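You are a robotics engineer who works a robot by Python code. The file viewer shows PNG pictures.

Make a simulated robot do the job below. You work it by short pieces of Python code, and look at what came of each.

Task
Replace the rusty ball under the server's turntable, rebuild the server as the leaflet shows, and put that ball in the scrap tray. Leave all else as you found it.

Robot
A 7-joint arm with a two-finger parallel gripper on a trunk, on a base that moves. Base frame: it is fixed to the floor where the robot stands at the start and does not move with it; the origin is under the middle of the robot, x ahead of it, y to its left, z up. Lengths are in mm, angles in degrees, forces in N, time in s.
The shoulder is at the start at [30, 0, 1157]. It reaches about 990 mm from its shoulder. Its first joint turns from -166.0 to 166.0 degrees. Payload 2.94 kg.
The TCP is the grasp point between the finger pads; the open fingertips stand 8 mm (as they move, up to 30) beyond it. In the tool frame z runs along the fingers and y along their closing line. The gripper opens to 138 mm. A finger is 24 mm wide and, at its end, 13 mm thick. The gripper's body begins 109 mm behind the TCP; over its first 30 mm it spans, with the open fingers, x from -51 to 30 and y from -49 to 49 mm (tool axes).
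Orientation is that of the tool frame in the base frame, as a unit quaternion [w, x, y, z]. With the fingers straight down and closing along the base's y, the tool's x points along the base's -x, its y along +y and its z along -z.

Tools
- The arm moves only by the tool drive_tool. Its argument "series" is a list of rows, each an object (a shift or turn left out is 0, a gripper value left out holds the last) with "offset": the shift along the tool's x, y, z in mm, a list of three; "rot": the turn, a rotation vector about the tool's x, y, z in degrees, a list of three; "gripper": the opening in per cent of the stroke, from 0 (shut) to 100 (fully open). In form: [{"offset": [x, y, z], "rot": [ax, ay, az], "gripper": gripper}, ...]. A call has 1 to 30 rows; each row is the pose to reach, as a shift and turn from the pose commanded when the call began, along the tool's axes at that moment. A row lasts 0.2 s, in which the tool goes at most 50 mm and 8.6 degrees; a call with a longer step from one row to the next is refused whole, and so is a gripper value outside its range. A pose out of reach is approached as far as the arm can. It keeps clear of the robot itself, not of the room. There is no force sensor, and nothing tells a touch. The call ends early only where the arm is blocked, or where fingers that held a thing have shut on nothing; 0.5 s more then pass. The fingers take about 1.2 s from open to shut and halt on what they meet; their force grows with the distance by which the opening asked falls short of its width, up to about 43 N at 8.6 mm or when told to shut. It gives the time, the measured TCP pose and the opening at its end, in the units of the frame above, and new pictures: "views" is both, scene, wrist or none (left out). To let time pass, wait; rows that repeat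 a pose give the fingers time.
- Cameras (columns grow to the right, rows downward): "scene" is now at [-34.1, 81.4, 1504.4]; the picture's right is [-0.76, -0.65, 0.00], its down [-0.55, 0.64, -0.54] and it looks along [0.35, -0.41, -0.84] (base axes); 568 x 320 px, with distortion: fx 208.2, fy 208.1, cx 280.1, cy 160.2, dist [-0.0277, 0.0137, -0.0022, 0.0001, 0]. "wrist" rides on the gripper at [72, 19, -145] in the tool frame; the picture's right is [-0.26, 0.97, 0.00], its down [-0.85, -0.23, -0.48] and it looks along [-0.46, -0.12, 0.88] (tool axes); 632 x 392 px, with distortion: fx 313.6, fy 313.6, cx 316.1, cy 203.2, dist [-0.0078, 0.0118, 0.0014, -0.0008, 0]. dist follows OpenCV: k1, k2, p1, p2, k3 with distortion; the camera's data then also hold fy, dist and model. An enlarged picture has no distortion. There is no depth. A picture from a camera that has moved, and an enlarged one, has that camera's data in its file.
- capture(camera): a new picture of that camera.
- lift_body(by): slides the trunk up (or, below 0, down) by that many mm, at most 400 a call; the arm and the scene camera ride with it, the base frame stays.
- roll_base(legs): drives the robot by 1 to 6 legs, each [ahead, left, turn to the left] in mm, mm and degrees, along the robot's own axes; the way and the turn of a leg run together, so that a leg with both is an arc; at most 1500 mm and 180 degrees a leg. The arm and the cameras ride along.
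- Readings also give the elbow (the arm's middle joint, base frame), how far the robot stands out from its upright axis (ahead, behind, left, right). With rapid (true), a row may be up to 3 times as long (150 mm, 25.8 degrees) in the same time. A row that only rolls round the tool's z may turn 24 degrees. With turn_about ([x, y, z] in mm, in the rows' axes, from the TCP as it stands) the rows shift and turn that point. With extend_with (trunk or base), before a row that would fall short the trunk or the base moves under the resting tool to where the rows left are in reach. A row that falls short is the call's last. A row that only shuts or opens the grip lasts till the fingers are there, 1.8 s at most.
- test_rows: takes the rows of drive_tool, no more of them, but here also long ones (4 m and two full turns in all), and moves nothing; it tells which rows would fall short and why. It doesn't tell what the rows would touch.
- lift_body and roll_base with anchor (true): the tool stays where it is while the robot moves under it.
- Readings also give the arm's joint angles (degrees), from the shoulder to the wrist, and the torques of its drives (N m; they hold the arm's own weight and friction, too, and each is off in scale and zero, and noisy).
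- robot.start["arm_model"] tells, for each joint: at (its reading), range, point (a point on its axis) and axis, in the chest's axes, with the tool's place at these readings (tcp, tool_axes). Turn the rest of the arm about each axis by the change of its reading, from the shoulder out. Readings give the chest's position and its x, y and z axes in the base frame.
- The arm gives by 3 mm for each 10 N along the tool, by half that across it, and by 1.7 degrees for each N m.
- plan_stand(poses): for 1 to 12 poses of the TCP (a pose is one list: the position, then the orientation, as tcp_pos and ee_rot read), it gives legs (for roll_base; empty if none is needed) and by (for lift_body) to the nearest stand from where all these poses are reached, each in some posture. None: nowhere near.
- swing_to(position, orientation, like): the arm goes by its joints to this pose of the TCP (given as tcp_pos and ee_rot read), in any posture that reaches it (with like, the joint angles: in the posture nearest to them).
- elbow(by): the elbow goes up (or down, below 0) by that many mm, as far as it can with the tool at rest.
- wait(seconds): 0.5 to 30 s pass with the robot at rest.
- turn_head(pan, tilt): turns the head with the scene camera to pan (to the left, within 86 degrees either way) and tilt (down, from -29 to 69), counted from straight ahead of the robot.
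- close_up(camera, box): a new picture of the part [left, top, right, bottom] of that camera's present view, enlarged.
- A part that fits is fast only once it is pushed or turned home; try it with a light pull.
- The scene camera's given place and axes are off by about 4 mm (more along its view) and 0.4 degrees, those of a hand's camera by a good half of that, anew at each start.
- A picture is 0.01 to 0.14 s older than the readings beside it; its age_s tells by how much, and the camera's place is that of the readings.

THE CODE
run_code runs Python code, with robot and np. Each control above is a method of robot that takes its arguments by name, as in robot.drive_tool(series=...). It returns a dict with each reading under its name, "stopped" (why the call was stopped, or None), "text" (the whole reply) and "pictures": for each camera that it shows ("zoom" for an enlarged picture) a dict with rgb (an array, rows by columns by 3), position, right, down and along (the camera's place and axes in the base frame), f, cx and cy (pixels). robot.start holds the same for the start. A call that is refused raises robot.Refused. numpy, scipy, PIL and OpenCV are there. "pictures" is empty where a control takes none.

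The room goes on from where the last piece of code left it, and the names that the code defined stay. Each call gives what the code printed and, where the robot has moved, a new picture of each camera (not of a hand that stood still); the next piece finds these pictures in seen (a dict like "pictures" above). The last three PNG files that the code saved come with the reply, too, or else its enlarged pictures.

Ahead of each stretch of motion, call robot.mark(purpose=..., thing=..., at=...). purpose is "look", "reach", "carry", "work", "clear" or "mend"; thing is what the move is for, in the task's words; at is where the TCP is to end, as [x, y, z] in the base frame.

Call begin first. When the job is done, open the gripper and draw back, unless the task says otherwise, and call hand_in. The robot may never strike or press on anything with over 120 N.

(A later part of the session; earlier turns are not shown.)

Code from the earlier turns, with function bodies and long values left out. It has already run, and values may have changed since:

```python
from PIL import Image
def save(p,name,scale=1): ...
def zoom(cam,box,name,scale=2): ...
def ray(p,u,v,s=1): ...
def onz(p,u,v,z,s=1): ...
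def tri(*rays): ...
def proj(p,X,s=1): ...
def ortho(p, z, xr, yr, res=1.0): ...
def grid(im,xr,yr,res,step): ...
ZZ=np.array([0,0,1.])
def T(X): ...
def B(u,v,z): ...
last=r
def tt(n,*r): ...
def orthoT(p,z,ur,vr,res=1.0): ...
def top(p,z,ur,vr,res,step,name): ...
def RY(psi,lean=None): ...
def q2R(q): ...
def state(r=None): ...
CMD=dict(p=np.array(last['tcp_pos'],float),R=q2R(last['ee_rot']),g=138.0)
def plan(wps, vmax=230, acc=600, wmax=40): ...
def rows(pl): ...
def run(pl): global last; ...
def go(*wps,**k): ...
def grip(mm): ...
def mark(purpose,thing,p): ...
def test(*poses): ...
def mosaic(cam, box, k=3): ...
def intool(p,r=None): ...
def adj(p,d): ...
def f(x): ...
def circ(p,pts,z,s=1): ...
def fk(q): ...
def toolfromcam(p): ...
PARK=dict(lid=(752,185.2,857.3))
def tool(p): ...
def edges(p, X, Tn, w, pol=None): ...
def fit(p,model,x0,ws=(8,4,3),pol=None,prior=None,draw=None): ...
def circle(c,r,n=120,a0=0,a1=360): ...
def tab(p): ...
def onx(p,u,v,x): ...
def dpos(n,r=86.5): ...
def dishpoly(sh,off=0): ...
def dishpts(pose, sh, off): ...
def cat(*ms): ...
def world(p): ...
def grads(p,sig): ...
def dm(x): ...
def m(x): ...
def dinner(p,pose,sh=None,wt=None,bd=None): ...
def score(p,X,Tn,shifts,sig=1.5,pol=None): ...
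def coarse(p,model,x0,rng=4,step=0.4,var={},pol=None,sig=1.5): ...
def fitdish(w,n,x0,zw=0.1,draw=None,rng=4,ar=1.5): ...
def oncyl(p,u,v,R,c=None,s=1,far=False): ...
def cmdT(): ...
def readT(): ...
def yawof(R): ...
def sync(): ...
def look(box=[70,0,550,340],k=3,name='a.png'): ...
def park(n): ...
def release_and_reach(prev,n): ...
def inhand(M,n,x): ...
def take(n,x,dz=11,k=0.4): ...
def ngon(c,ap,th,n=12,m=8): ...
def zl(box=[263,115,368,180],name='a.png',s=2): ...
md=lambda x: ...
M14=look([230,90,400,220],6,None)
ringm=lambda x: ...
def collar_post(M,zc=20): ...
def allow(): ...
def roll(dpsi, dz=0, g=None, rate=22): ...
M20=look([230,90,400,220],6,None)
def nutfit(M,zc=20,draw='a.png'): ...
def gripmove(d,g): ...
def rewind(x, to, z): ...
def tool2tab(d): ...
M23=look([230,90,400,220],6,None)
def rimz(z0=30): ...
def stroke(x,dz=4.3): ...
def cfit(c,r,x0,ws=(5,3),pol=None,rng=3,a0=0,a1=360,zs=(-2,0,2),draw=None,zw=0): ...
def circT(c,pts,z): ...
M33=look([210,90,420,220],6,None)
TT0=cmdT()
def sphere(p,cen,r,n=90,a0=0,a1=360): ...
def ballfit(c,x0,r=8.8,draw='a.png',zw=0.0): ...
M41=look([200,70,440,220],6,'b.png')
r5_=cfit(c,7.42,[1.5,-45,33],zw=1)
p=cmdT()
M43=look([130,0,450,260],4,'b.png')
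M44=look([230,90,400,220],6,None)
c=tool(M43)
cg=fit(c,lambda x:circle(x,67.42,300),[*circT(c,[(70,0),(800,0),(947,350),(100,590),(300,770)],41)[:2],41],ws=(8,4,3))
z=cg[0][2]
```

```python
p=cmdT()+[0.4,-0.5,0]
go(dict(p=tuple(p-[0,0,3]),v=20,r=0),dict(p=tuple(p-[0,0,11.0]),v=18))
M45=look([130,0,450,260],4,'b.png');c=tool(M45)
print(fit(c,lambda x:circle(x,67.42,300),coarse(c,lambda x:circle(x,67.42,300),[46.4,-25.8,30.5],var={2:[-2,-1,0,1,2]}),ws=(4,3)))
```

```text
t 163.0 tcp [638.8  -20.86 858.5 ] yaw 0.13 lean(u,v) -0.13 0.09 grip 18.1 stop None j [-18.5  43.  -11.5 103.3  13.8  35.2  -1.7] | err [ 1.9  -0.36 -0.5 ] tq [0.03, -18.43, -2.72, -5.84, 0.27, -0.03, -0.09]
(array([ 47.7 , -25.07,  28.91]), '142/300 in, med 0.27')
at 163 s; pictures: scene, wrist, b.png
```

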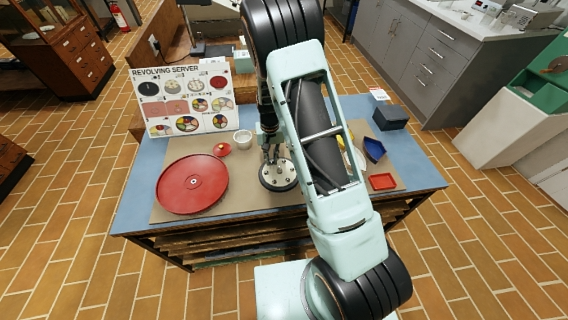

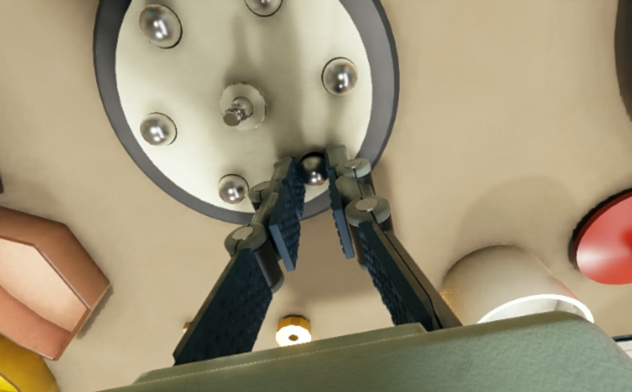

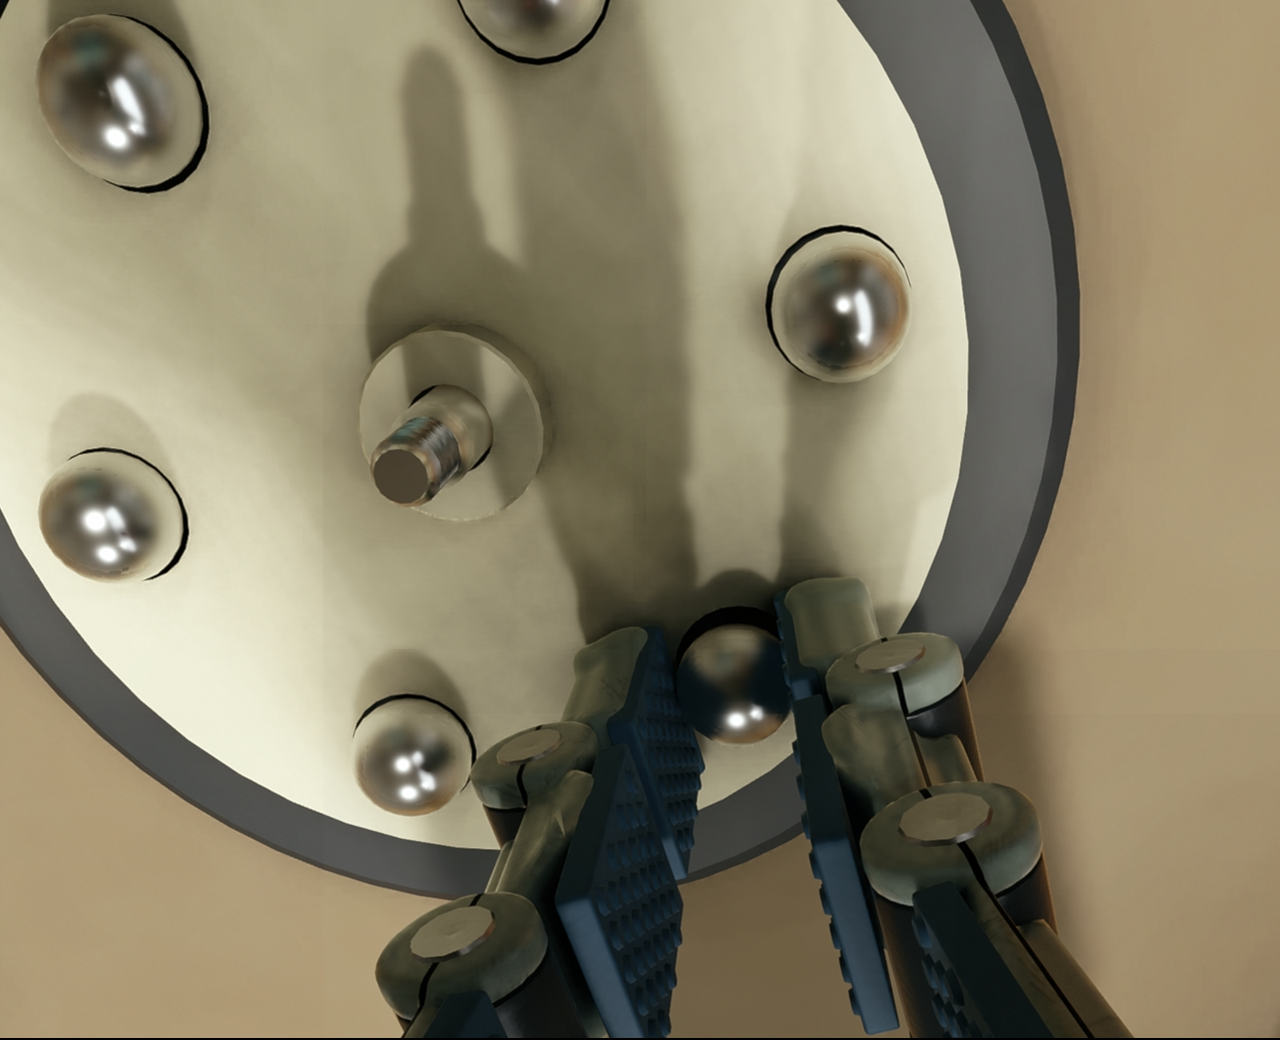

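```python
p=cmdT();mark('clear','new ball',(p[0],p[1],915));gripmove((0,0,0.7),27)
M46=look([130,0,450,260],4,'b.png')
mark('reach','turntable',(589.5,285.7,861))
go(dict(p=(p[0],p[1],880),r=0,v=70),dict(p=(p[0],p[1],918),r=18,g=34),dict(p=(589.3,285.7,915),g=78,r=20),dict(p=(589.3,285.7,866),v=50))
M47=look([210,90,420,220],6,None);c=tool(M47);print('washer',cfit(c,9.95,[1,0,31],draw='a.png'));print('ring',cfit(c,29.5,[1,0,27.5],rng=3))
```

```text
t 163.7 tcp [636.78 -20.89 859.6 ] yaw 0.13 lean(u,v) -0.13 0.09 grip 26.8 stop None j [-18.6  42.8 -11.5 103.6  13.8  35.1  -1.7] | err [-0.12 -0.39 -0.1 ] tq [0.37, -18.08, -2.75, -6.36, 0.2, 0.19, -0.1]
t 167.1 tcp [589.5  287.02 866.8 ] yaw -0.09 lean(u,v) -0.15 0.20 grip 77.5 stop None j [-49.2  52.6 -11.8  80.8  13.1  47.8  32.9] | err [0.2  1.32 0.8 ] tq [-0.45, -21.8, -2.87, -7.22, 0.26, -0.01, -0.03]
washer (array([ 1.35, -0.25, 31.11]), '120/120 in, med 0.22')
ring (array([ 1.89,  0.39, 27.5 ]), '116/120 in, med 0.15')
at 167 s; pictures: scene, wrist, b.png, a.png
```

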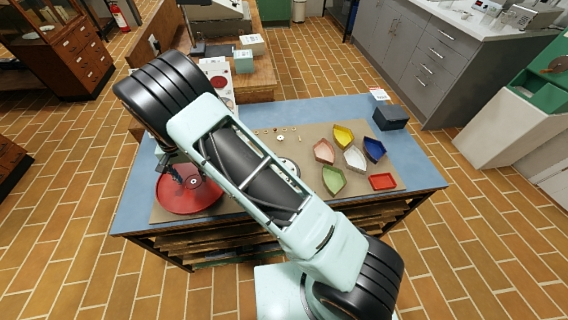

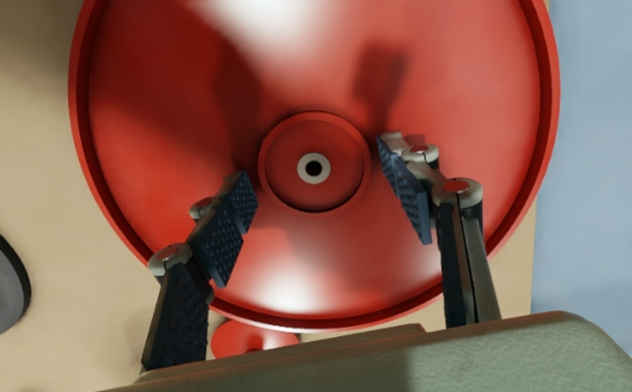

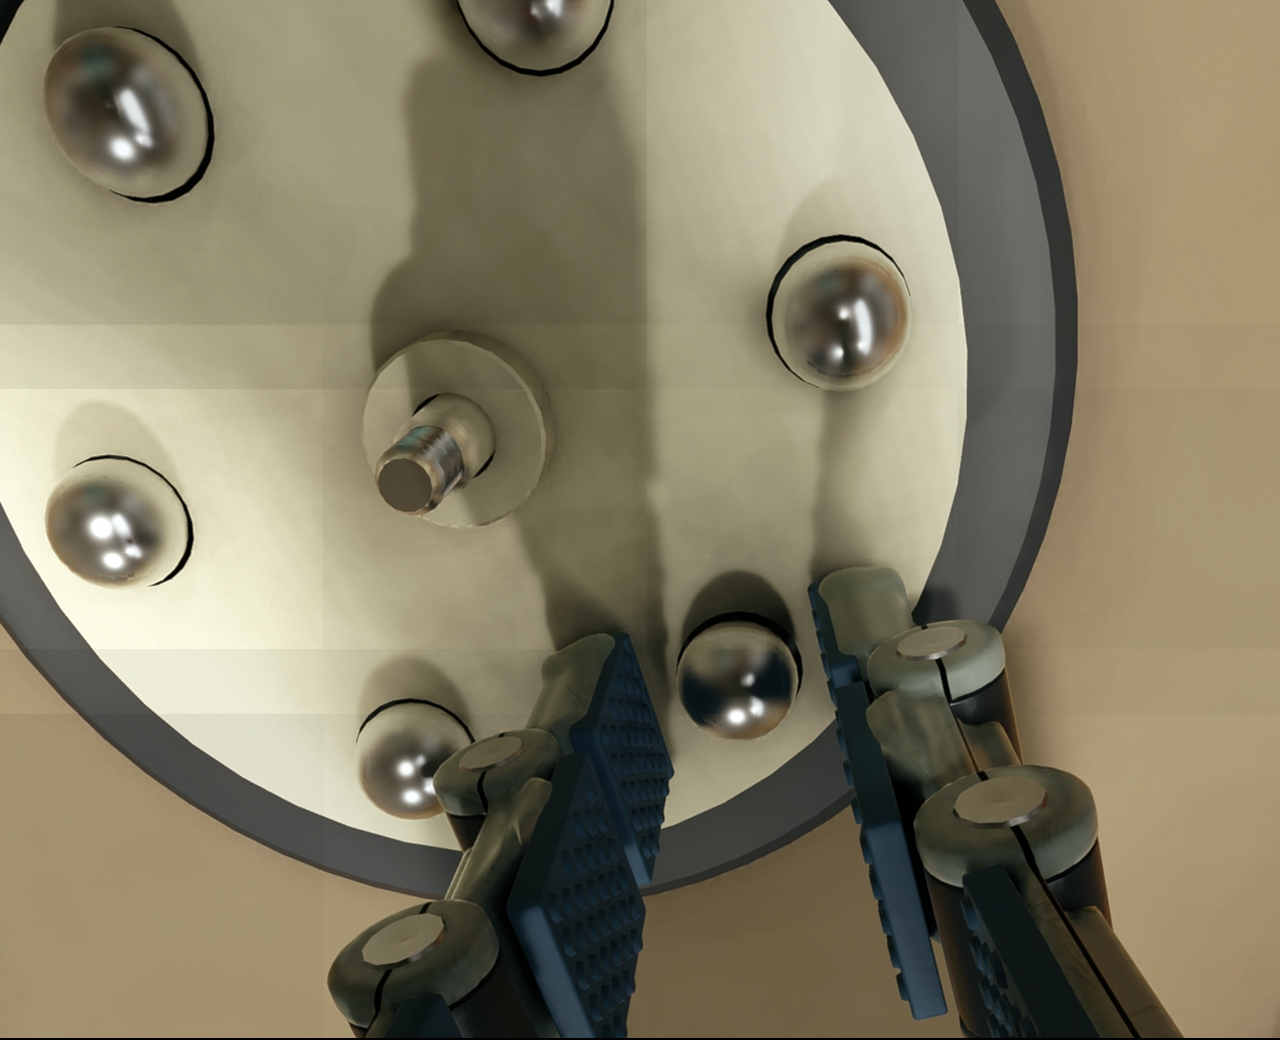

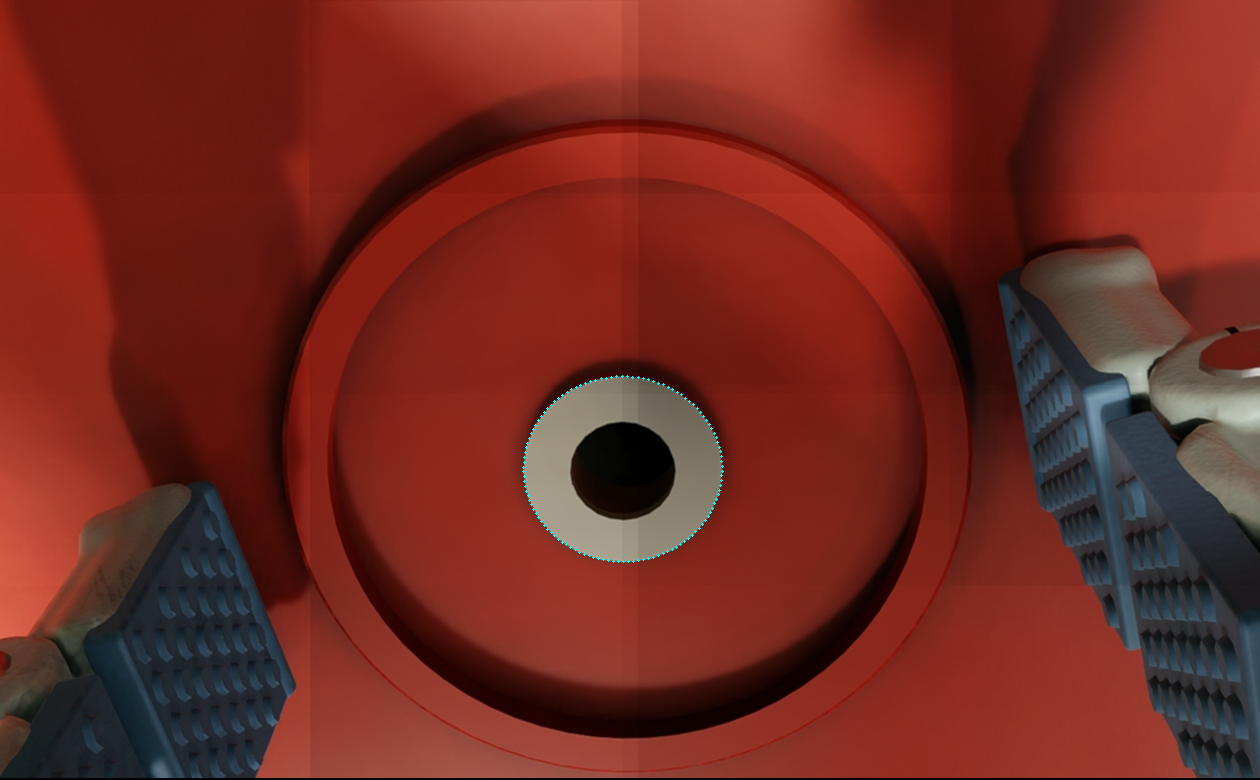

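```python
run([(CMD['p']-ZZ*3,CMD['R'],78),(CMD['p']-ZZ*4.6,CMD['R'],78),(CMD['p']-ZZ*4.6,CMD['R'],60)])
c=tool(look([210,90,420,220],6,None));rg=cfit(c,29.5,[1.5,0,23],rng=3);print('ring',rg)
assert 66<last['grip_width']<71 and rg[0][2]<24.3 and abs(rg[0][0]-1.5)<2.5
p=cmdT();q=TT0+[rg[0][0]-2.0-0.4,-0.2,0];mark('carry','turntable',q)
go(dict(p=tuple(p+[0,0,10]),v=25,r=0),dict(p=(p[0],p[1],922),r=25,v=70),dict(p=(q[0],q[1],925),r=10),dict(p=(q[0],q[1],905.5),v=30),vmax=140,acc=200)
M48=look([210,90,420,220],6,None);c=tool(M48);wa=cfit(c,9.95,[1,0,27]);print('washer',wa);print('ring',cfit(c,29.5,[1,0,23],rng=2))
F48=look([40,0,590,345],2.4,'b.png')
def holezoom(name='a.png'):
    z=robot.close_up(camera='wrist',box=[303,164,325,178])['pictures']['zoom'];z['tcp']=np.array(last['tcp_pos']);z['q']=last['ee_rot']
    Image.fromarray((255*(z['rgb']/255.)**0.5).astype(np.uint8)).resize((z['rgb'].shape[1]*3//2,z['rgb'].shape[0]*3//2),Image.LANCZOS).save(name);print(z['f'],z['rgb'].shape);return z
H48=holezoom()
```

```text
t 168.3 tcp [589.64 286.65 863.  ] yaw -0.09 lean(u,v) -0.15 0.20 grip 68.8 stop None j [-49.1  53.1 -11.7  80.9  13.1  47.3  32.9] | err [0.34 0.95 1.6 ] tq [-0.09, -21.6, -2.37, -8.03, 0.46, 0.2, 0.0]
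ring (array([ 1.65,  0.38, 23.09]), '111/120 in, med 0.12')
t 173.3 tcp [591.83 -45.53 905.1 ] yaw 0.02 lean(u,v) -0.11 -0.02 grip 68.8 stop None j [-18.7  32.2 -13.7 114.1  12.7  35.2  -3.7] | err [ 1.68  1.37 -0.4 ] tq [0.57, -17.41, -2.63, -7.22, 0.28, 0.19, -0.07]
washer (array([ 1.12, -0.26, 26.75]), '120/120 in, med 0.20')
ring (array([ 1.65,  0.38, 23.11]), '115/120 in, med 0.11')
4767.3 (389, 632, 3)
at 173 s; pictures: scene, wrist, b.png, a.png
```

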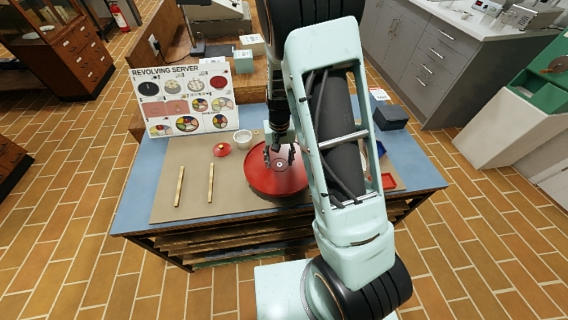

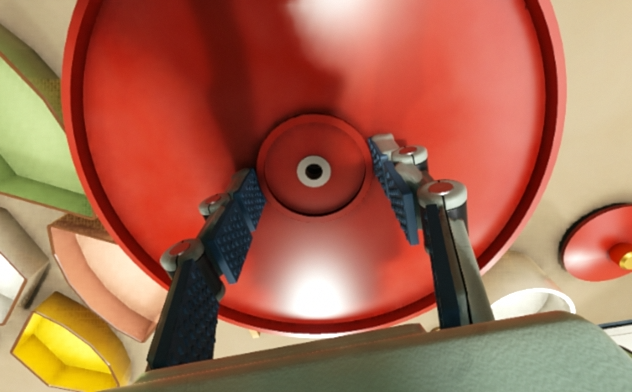

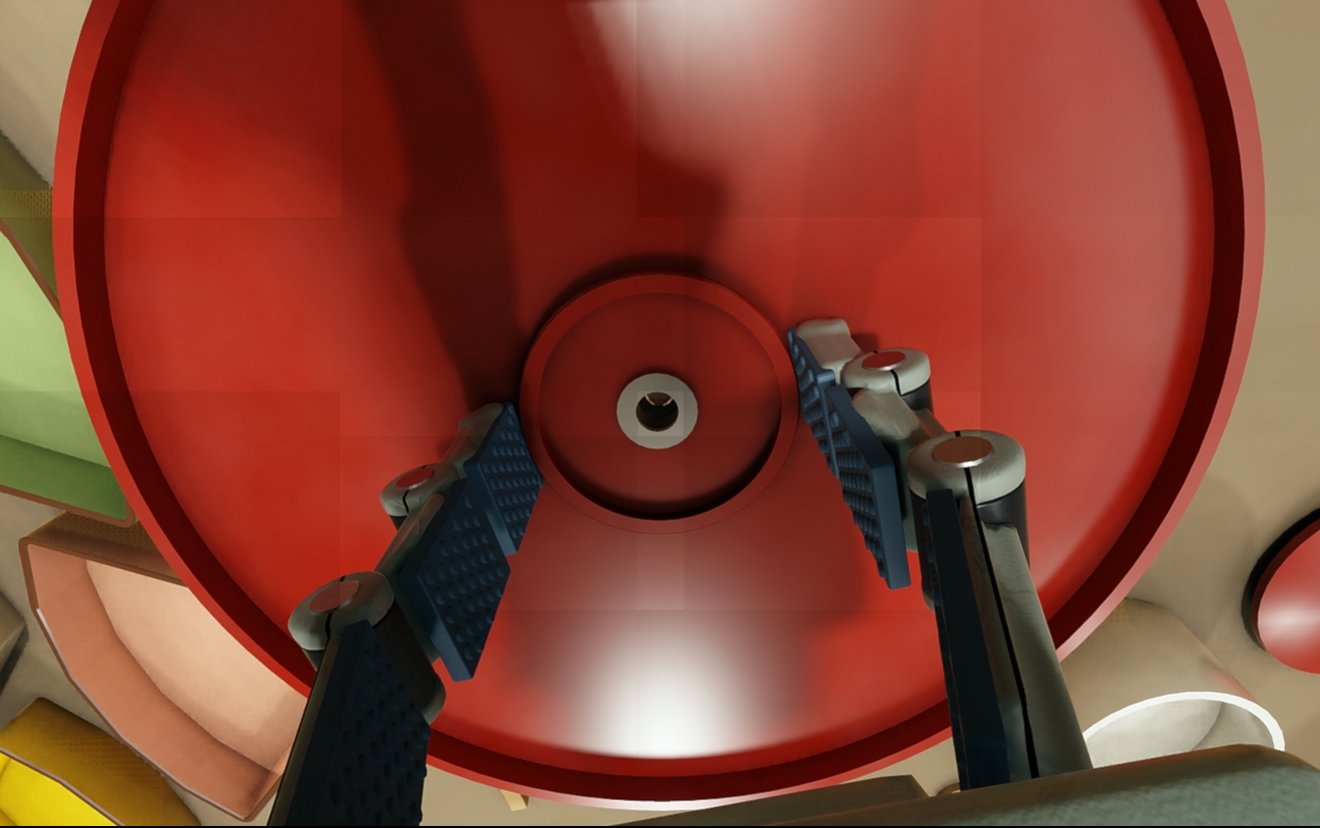

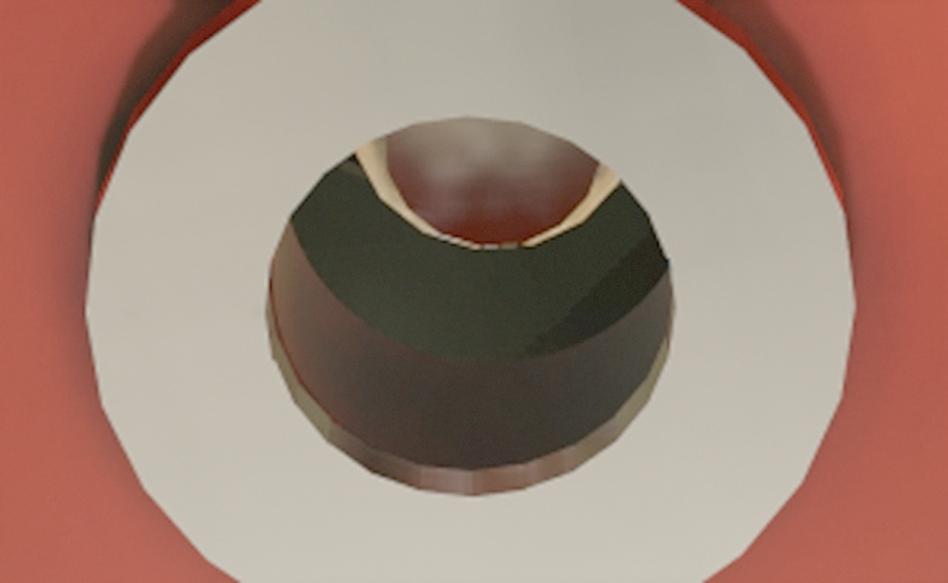

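```python
c=tool(H48)
def circS(c,pts,z,s): return circT(c,[((u+.5)/s-.5,(v+.5)/s-.5) for u,v in pts],z)
for z in(38.5,39.5,40.5): print('post',z,circS(c,[(386,140),(418,218),(492,245),(570,215),(600,165)],z,1.5))
for z in(34.5,35.5,36.5): print('hole',z,circS(c,[(292,225),(380,336),(480,360),(600,330),(668,265)],z,1.5))
print('washer in',circS(c,[(266,305),(470,116),(676,305),(470,496)],26.8,1.5))
```

```text
post 38.5 [0.85 0.28 2.96]
post 39.5 [0.48 0.17 2.97]
post 40.5 [0.1  0.07 2.99]
hole 34.5 [1.66 0.36 5.52]
hole 35.5 [1.28 0.25 5.55]
hole 36.5 [0.9  0.14 5.58]
washer in [ 1.05 -0.23  5.31]
at 173 s; pictures: none, as the robot has not moved
```

```python
p=cmdT()+[0.6,0.2,0]
go(dict(p=(p[0],p[1],903),v=15,r=0),dict(p=(p[0],p[1],890.5),v=18))
M49=look([210,90,420,220],6,None);c=tool(M49);print('washer',cfit(c,9.95,[1,0,27]));print('ring',cfit(c,29.5,[1,0,23],rng=2))
H49=holezoom()
```

```text
t 174.8 tcp [589.44 -44.63 889.  ] yaw 0.02 lean(u,v) -0.11 -0.02 grip 68.8 stop None j [-18.2  34.1 -12.9 114.3  13.3  33.1  -4.1] | err [-1.3   2.07 -1.5 ] tq [0.65, -17.77, -2.34, -6.64, 0.27, 0.0, -0.09]
washer (array([ 1.12, -0.26, 26.76]), '120/120 in, med 0.20')
ring (array([ 1.65,  0.38, 23.11]), '115/120 in, med 0.13')
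4767.3 (389, 632, 3)
at 175 s; pictures: scene, wrist, a.png
```

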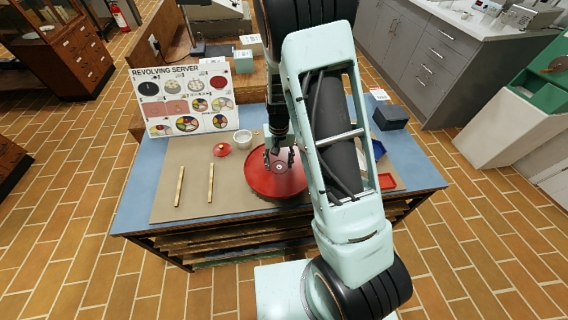

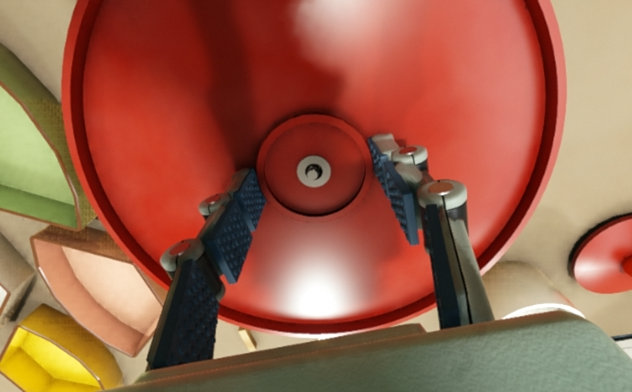

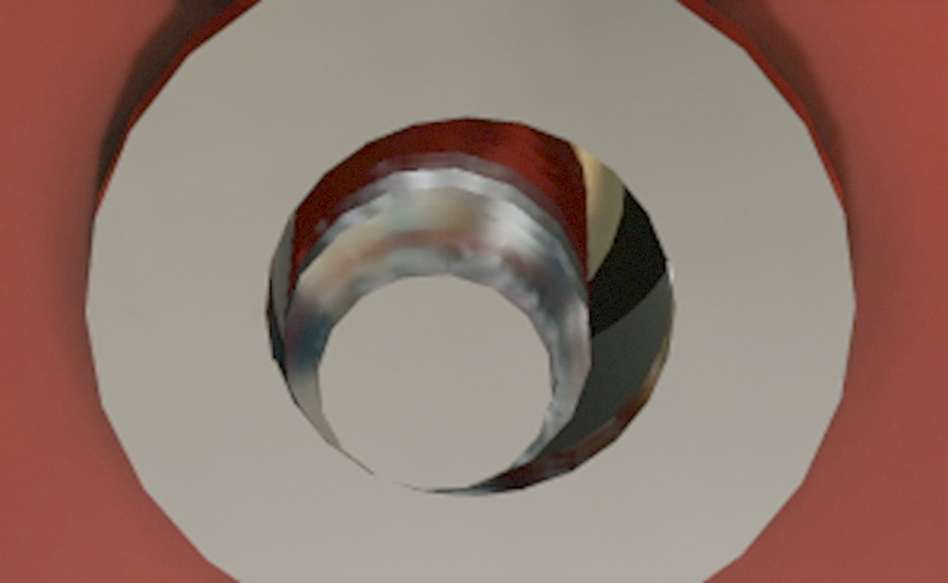

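```python
p=cmdT()+[0.6,-1.2,0]
go(dict(p=(p[0],p[1],889.5),v=10,r=0),dict(p=(p[0],p[1],877.3),v=14))
M50=look([210,90,420,220],6,None);c=tool(M50);print('washer',cfit(c,9.95,[1,0,27],draw='a.png'));print('ring',cfit(c,29.5,[1,0,23],rng=2))
Image.fromarray(np.hstack([M33['rgb'][370:600,500:750],M50['rgb'][370:600,500:750]])).resize((1500,690),Image.LANCZOS).save('a.png')
```

```text
t 176.4 tcp [590.01 -48.05 878.1 ] yaw -0.20 lean(u,v) -0.15 0.20 grip 68.8 stop None j [-17.3  35.5 -12.2 114.3  13.9  31.6  -4.9] | err [-1.34 -0.15  0.8 ] tq [0.59, -15.88, -2.37, -5.88, 0.28, 0.1, -0.08]
washer (array([ 0.89,  0.75, 26.77]), '120/120 in, med 0.19')
ring (array([ 1.65,  0.38, 23.13]), '115/120 in, med 0.11')
at 176 s; pictures: scene, wrist, a.png
```

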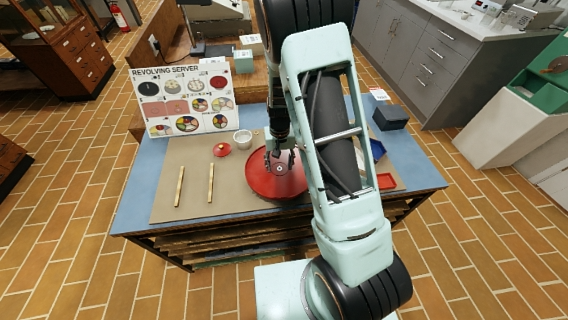

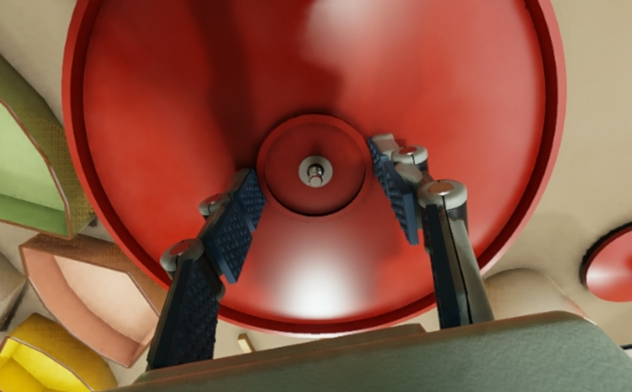

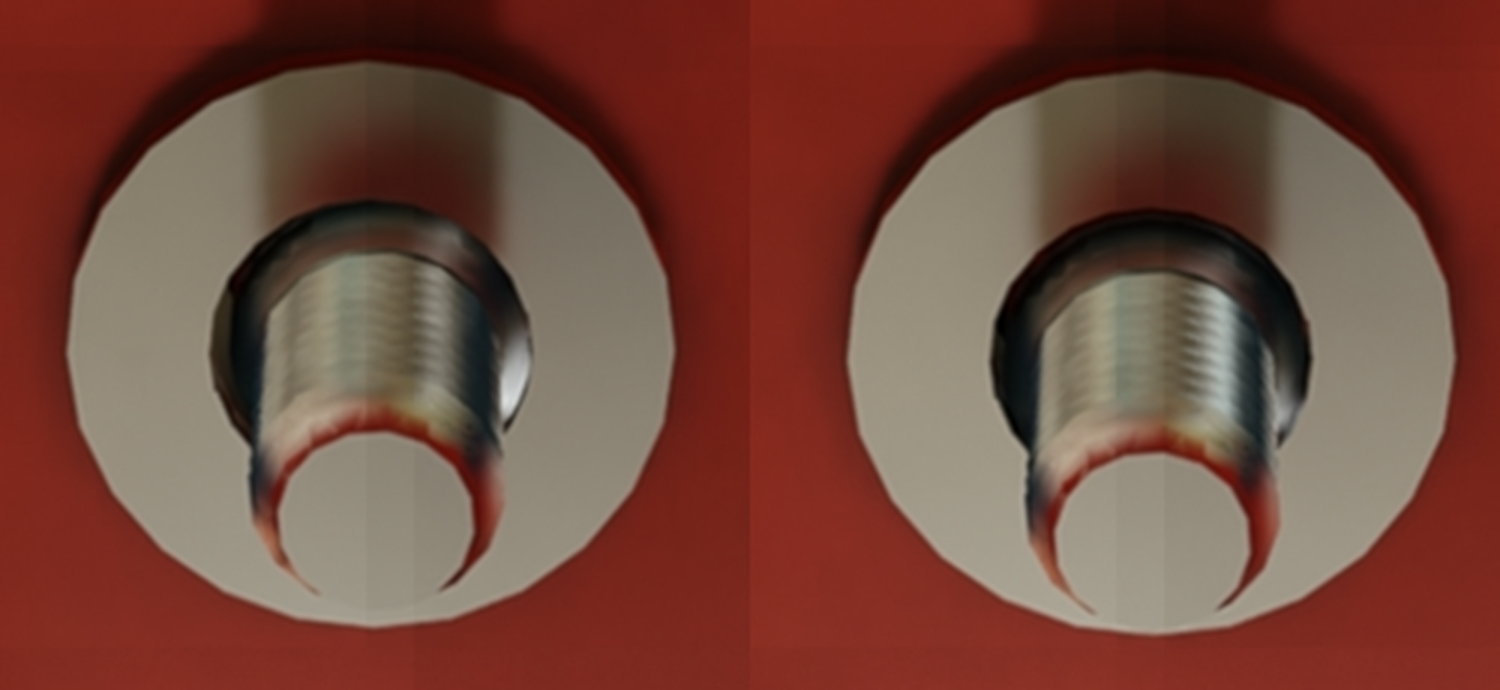

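```python
p=cmdT();mark('clear','turntable',(p[0],p[1],915));gripmove((0,0,0.5),78)
mark('reach','brass nut',(781,-79,844))
go(dict(p=(p[0],p[1],915),r=12,v=100),dict(p=(781,-79,912),R=RY(97.8),g=40,r=15),dict(p=(781,-79,858),v=70))
x=nutfit(look([230,90,400,220],6,None),zc=34.5)
```

```text
t 177.1 tcp [590.23 -48.07 878.2 ] yaw -0.20 lean(u,v) -0.15 0.20 grip 77.9 stop None j [-17.3  35.5 -12.2 114.3  13.9  31.7  -4.9] | err [-1.11 -0.17  0.4 ] tq [0.09, -16.2, -2.6, -6.05, 0.13, 0.16, -0.04]
t 181.5 tcp [781.36 -77.75 858.5 ] yaw 98.02 lean(u,v) 0.00 0.00 grip 40.9 stop None j [  2.3  59.8   8.7  67.   -9.4  53.8 -90.6] | err [0.36 1.25 0.5 ] tq [-0.35, -23.16, -0.32, -8.32, 0.22, 0.12, -0.01]
nut in tool [ 2.49  0.07 32.81  0.07] 96/96 in, med 0.08
at 182 s; pictures: scene, wrist, a.png
```

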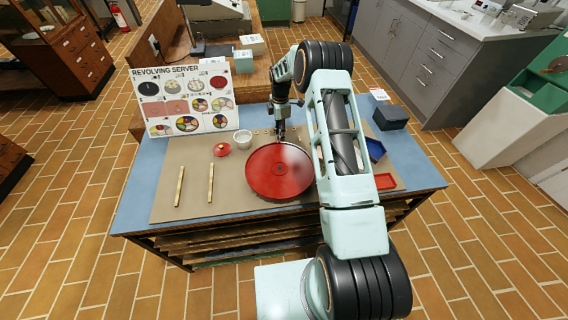

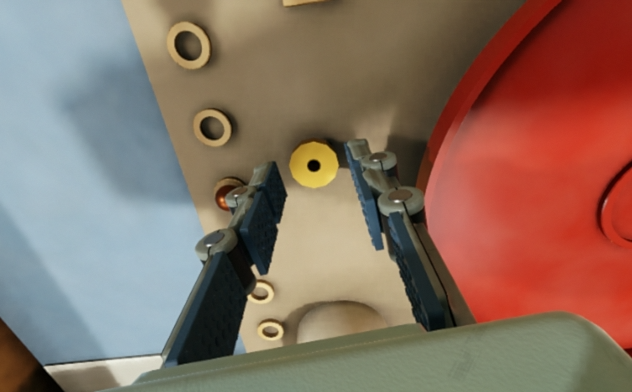

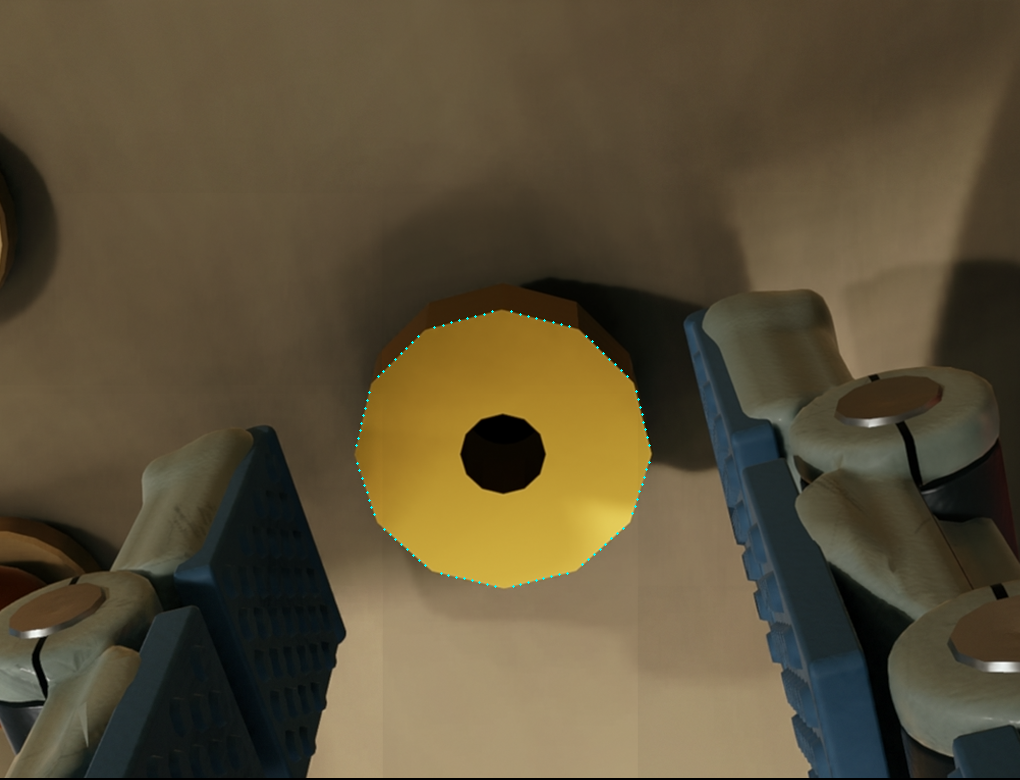

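```python
go(dict(p=tuple(cmdT()+tool2tab([1.4,0,12.2])),g=36,v=30));grip(22)
x=nutfit(look([230,90,400,220],6,None))
assert 27<last['grip_width']<30
p=cmdT();mark('carry','brass nut',(591,-46.6,893))
go(dict(p=(p[0],p[1],915),r=20,v=100),dict(p=(591,-46.6,918),R=RY(188),r=10),dict(p=(591,-46.6,899.5),v=30))
M51=look([230,90,400,220],6,None);x=nutfit(M51,draw='b.png');c=tool(M51)
print('ring',cfit(c,29.5,[1.5,0,44.5],rng=3))
def holezoom2(name='a.png'):
    z=robot.close_up(camera='wrist',box=[303,169,325,183])['pictures']['zoom'];z['tcp']=np.array(last['tcp_pos']);z['q']=last['ee_rot']
    Image.fromarray((255*(z['rgb']/255.)**0.5).astype(np.uint8)).resize((z['rgb'].shape[1]*3//2,z['rgb'].shape[0]*3//2),Image.LANCZOS).save(name);return z
H51=holezoom2();print(allow())
for M in(M14,M20,M23): print('ref',nutfit(M,draw=None),cfit(tool(M),29.5,[1.5,0.4,33],rng=3,zs=(-2,0,2,4)))
```

```text
t 182.5 tcp [783.27 -79.37 845.1 ] yaw 97.93 lean(u,v) 0.00 0.00 grip 36.8 stop None j [  2.4  61.2   8.6  66.6  -9.5  52.9 -90.7] | err [ 2.08  1.01 -0.7 ] tq [0.31, -23.7, -0.21, -7.68, 0.21, -0.03, -0.11]
t 183.5 tcp [783.31 -79.47 845.4 ] yaw 97.93 lean(u,v) 0.00 0.00 grip 28.1 stop None j [  2.4  61.2   8.6  66.5  -9.5  53.  -90.7] | err [ 2.12  0.92 -0.4 ] tq [0.24, -22.89, 0.02, -8.17, 0.22, 0.13, -0.08]
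nut in tool [-0.09  0.13 20.16 -8.52] 78/96 in, med 0.10
t 187.9 tcp [591.58 -45.73 898.9 ] yaw -171.97 lean(u,v) 0.08 0.14 grip 28.1 stop None j [  16.6   35.7   29.4  114.3  -28.3   37.1 -157.2] | err [ 0.58  0.87 -0.6 ] tq [-0.38, -16.25, 1.9, -6.54, 0.32, 0.13, -0.02]
nut in tool [-0.25  0.05 20.45 -8.31] 74/96 in, med 0.26
ring (array([ 0.96,  1.39, 43.78]), '85/120 in, med 0.16')
[360.0, -40.0]
nut in tool [ 0.52  0.15 19.88 -0.01] 82/96 in, med 0.14
ref [ 0.52  0.15 19.88 -0.01] (array([ 1.07,  0.28, 30.86]), '76/120 in, med 0.22')
nut in tool [ 1.17  1.22 21.02 -0.02] 93/96 in, med 0.19
ref [ 1.17  1.22 21.02 -0.02] (array([ 1.95,  1.71, 32.12]), '78/120 in, med 0.36')
nut in tool [ 0.6   0.05 20.47 -7.51] 69/96 in, med 0.22
ref [ 0.6   0.05 20.47 -7.51] (array([ 1.45,  0.5 , 34.12]), '76/120 in, med 0.12')
at 188 s; pictures: scene, wrist, b.png, a.png
```

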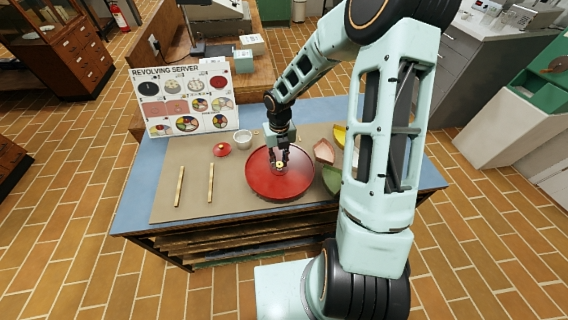

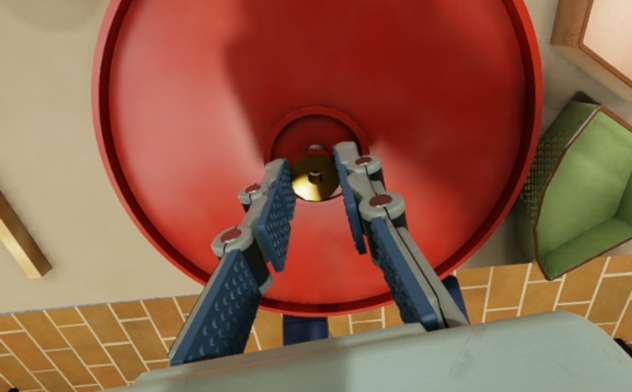

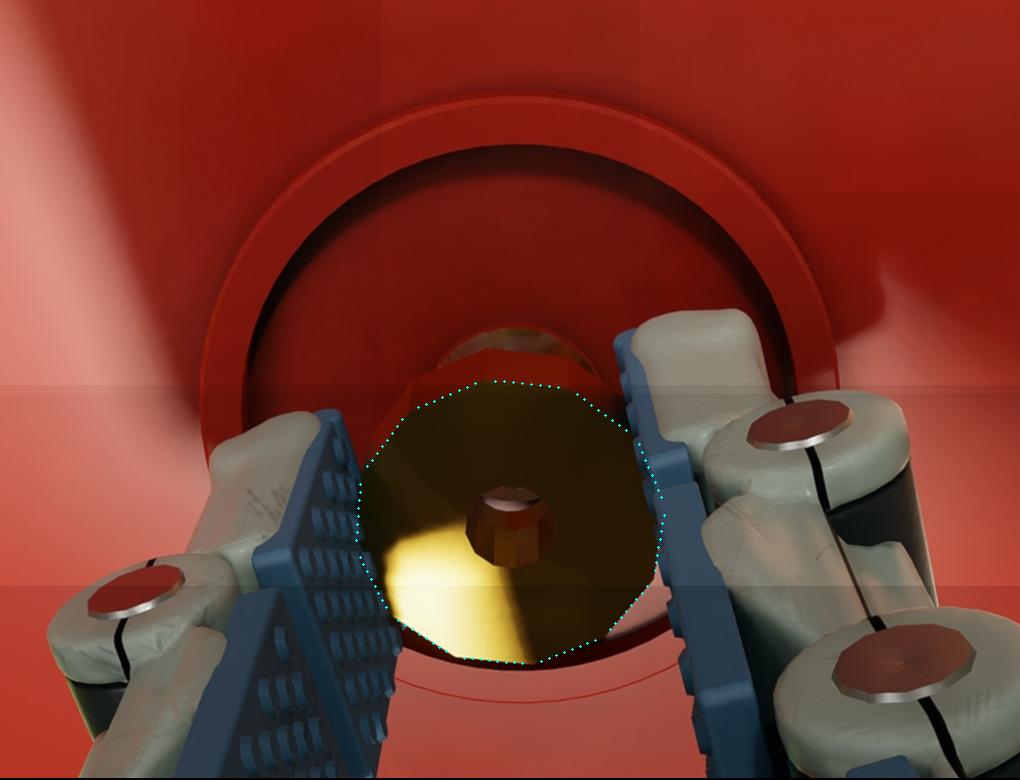

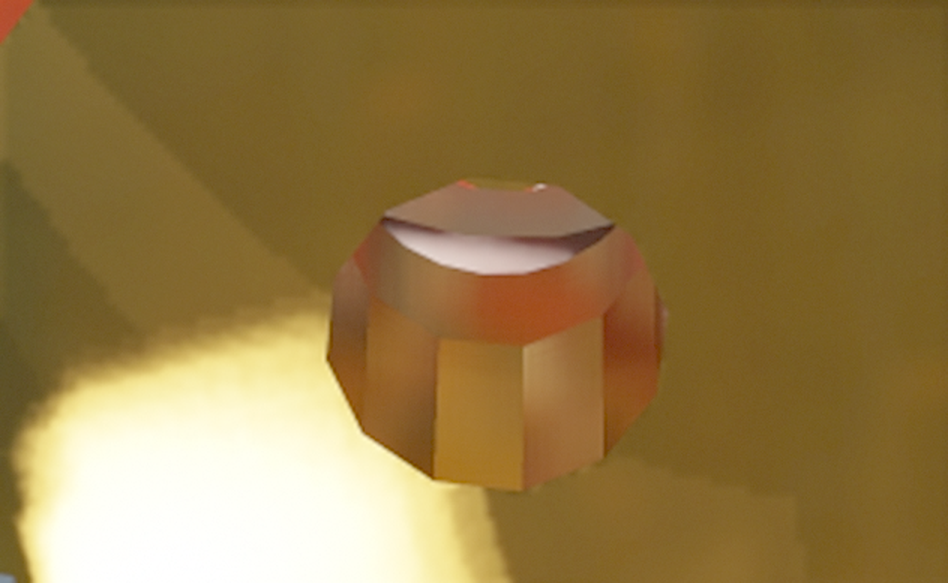

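```python
p=cmdT()+tool2tab([0.4,0.7,0])
go(dict(p=tuple(p-[0,0,1.5]),v=12,r=0),dict(p=tuple(p-[0,0,8.5]),v=12))
def nutstate(draw='a.png'):
    M=look([230,90,400,220],6,None);x=nutfit(M,draw=draw);g=cfit(tool(M),29.5,[x[0]+0.7,x[1]+0.35,x[2]+14],rng=2,zs=(-4,-3,-2,-1,0,1,2,3,4))
    print('  ring-nut',g[0]-x[:3],g[1],'above home %.2f'%(g[0][2]-x[2]-11.0));return x
x=nutstate('b.png')
mark('work','brass nut',cmdT()-[0,0,1.5])
roll(-355,-1.5,rate=19)
x=nutstate();holezoom2('c.png');
```

```text
t 189.0 tcp [591.98 -46.76 891.9 ] yaw -171.97 lean(u,v) 0.11 0.03 grip 28.1 stop None j [  16.2   36.7   28.7  114.1  -29.1   36.2 -156.7] | err [0.48 0.48 0.9 ] tq [-0.12, -15.82, 1.06, -6.33, 0.25, 0.09, -0.09]
nut in tool [-0.32  0.04 20.67 -8.41] 75/96 in, med 0.22
  ring-nut [ 0.29  0.77 15.87] 79/120 in, med 0.17 above home 4.87
t 193.3 tcp [592.69 -46.38 891.2 ] yaw -167.02 lean(u,v) 0.15 0.29 grip 28.1 stop None j [-49.7  48.2 -54.4 114.4  55.3  47.8 129.6] | err [1.19 0.86 1.7 ] tq [0.23, -14.35, -7.2, -4.19, -0.03, 0.66, -0.01]
nut in tool [-0.12  0.08 20.53 -8.2 ] 72/96 in, med 0.15
  ring-nut [ 0.16  0.79 14.15] 76/120 in, med 0.28 above home 3.15
at 193 s; pictures: scene, wrist, b.png, a.png, c.png
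```

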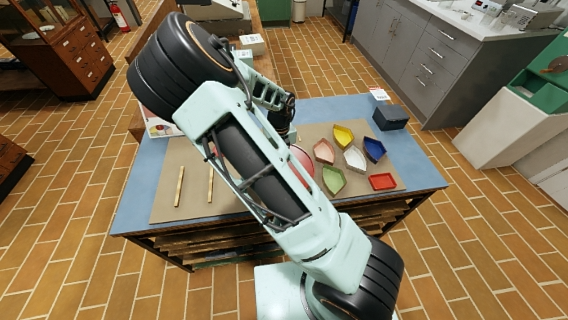

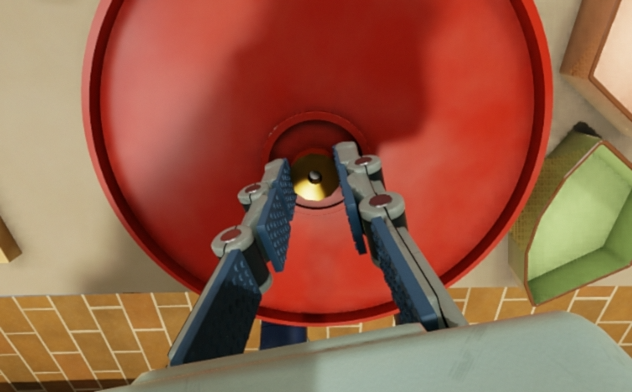

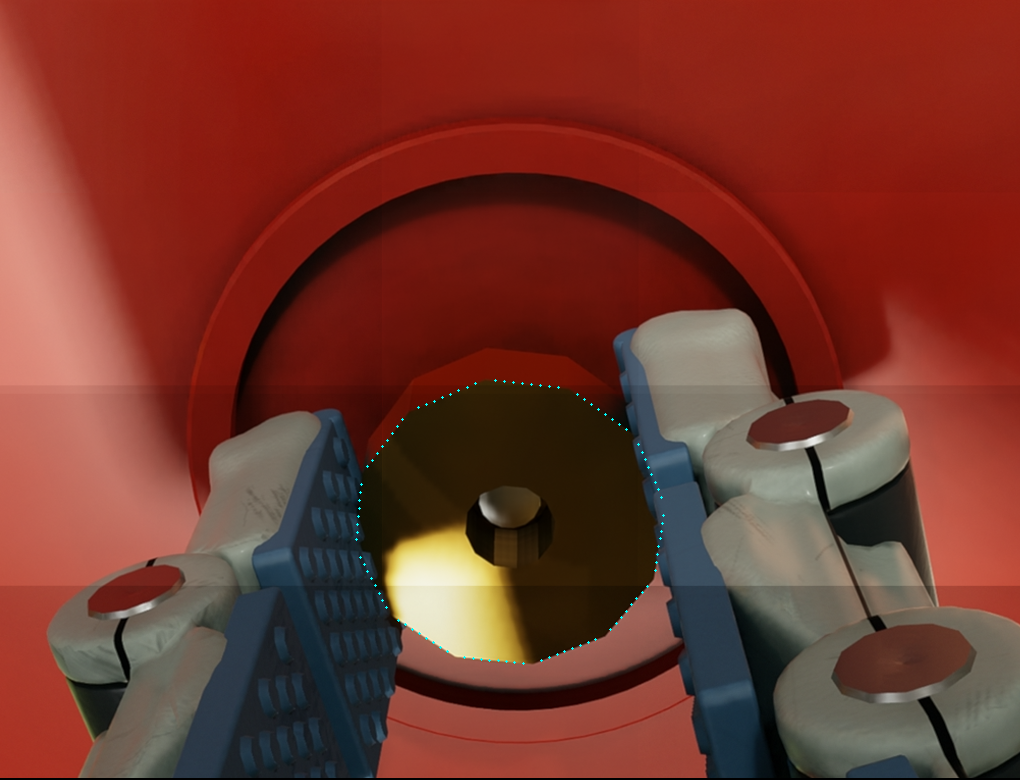

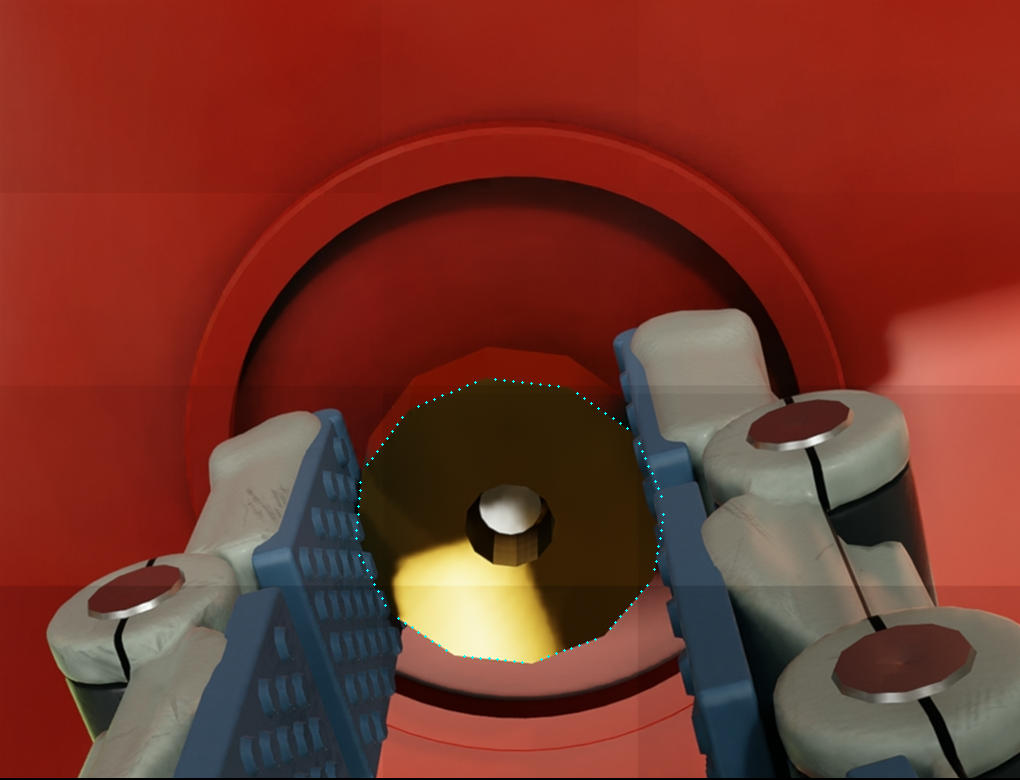

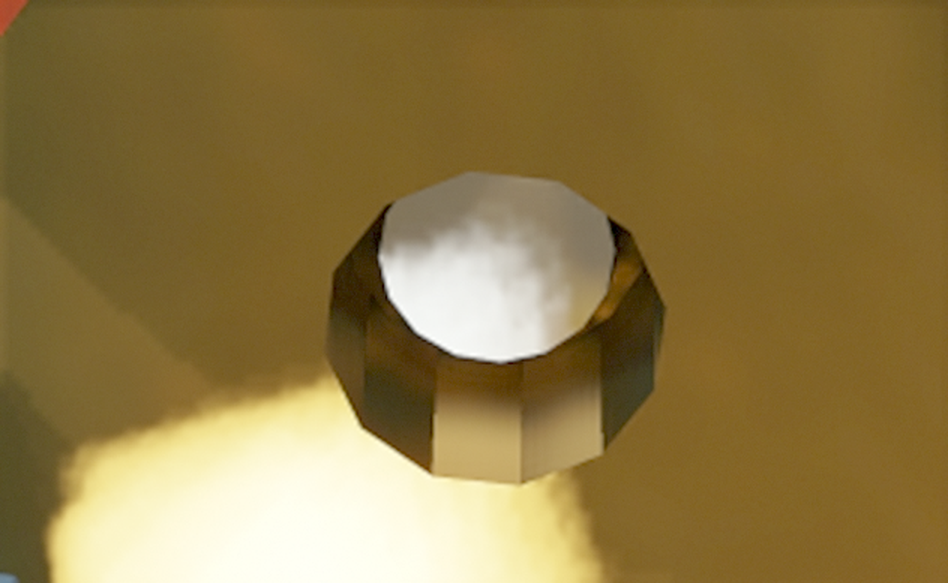

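```python
def tighten(x,ang=355):
    x=rewind(x,355,cmdT()[2]+0.9);x=nutstate('b.png')
    d=tool2tab([0.3*(x[0]-0.85),0.3*(x[1]-0.1),0.6*(x[2]-20.5)]);print(d)
    gripmove(d,22)
    roll(-ang,-0.9-1.25*ang/360,rate=19)
    return nutstate()
x=tighten(x);holezoom2('c.png');
```

```text
t 193.9 tcp [592.37 -46.39 891.1 ] yaw -167.02 lean(u,v) 0.15 0.29 grip 39.4 stop None j [-49.6  48.3 -54.3 114.4  55.3  47.8 129.6] | err [0.88 0.84 0.7 ] tq [0.78, -15.62, -6.97, -4.97, 0.24, 0.06, -0.1]
t 198.2 tcp [591.62 -47.22 890.  ] yaw -158.66 lean(u,v) -0.15 0.07 grip 39.4 stop None j [  21.6   38.9   35.4  114.1  -35.6   38.3 -164.8] | err [ 0.12  0.02 -0.4 ] tq [-0.29, -16.02, 1.88, -5.5, 0.15, -0.01, -0.03]
nut in tool [ 1.4  -0.71 21.14  0.17] 94/96 in, med 0.17
nut in tool [ 1.4  -0.71 21.15  0.17] 94/96 in, med 0.17
  ring-nut [ 0.16  0.7  14.3 ] 83/120 in, med 0.25 above home 3.30
[ 0.07  0.29 -0.39]
t 199.8 tcp [591.42 -46.44 889.5 ] yaw -158.77 lean(u,v) -0.15 0.07 grip 28.7 stop None j [  22.7   39.6   37.   114.1  -37.4   38.8 -163.1] | err [-0.14  0.51 -0.51] tq [0.22, -16.61, 2.73, -6.45, 0.27, -0.04, -0.09]
t 204.2 tcp [591.25 -46.82 888.5 ] yaw -153.73 lean(u,v) -0.03 0.36 grip 27.6 stop None j [-44.7  44.2 -47.1 114.4  48.5  43.4 121. ] | err [-0.31  0.13  0.62] tq [-0.24, -16.33, -6.75, -6.05, 0.57, -0.41, -0.05]
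nut in tool [ 1.18  0.11 19.62 -7.83] 74/96 in, med 0.16
  ring-nut [ 0.02  0.57 13.05] 78/120 in, med 0.26 above home 2.05
at 204 s; pictures: scene, wrist, b.png, a.png, c.png
```

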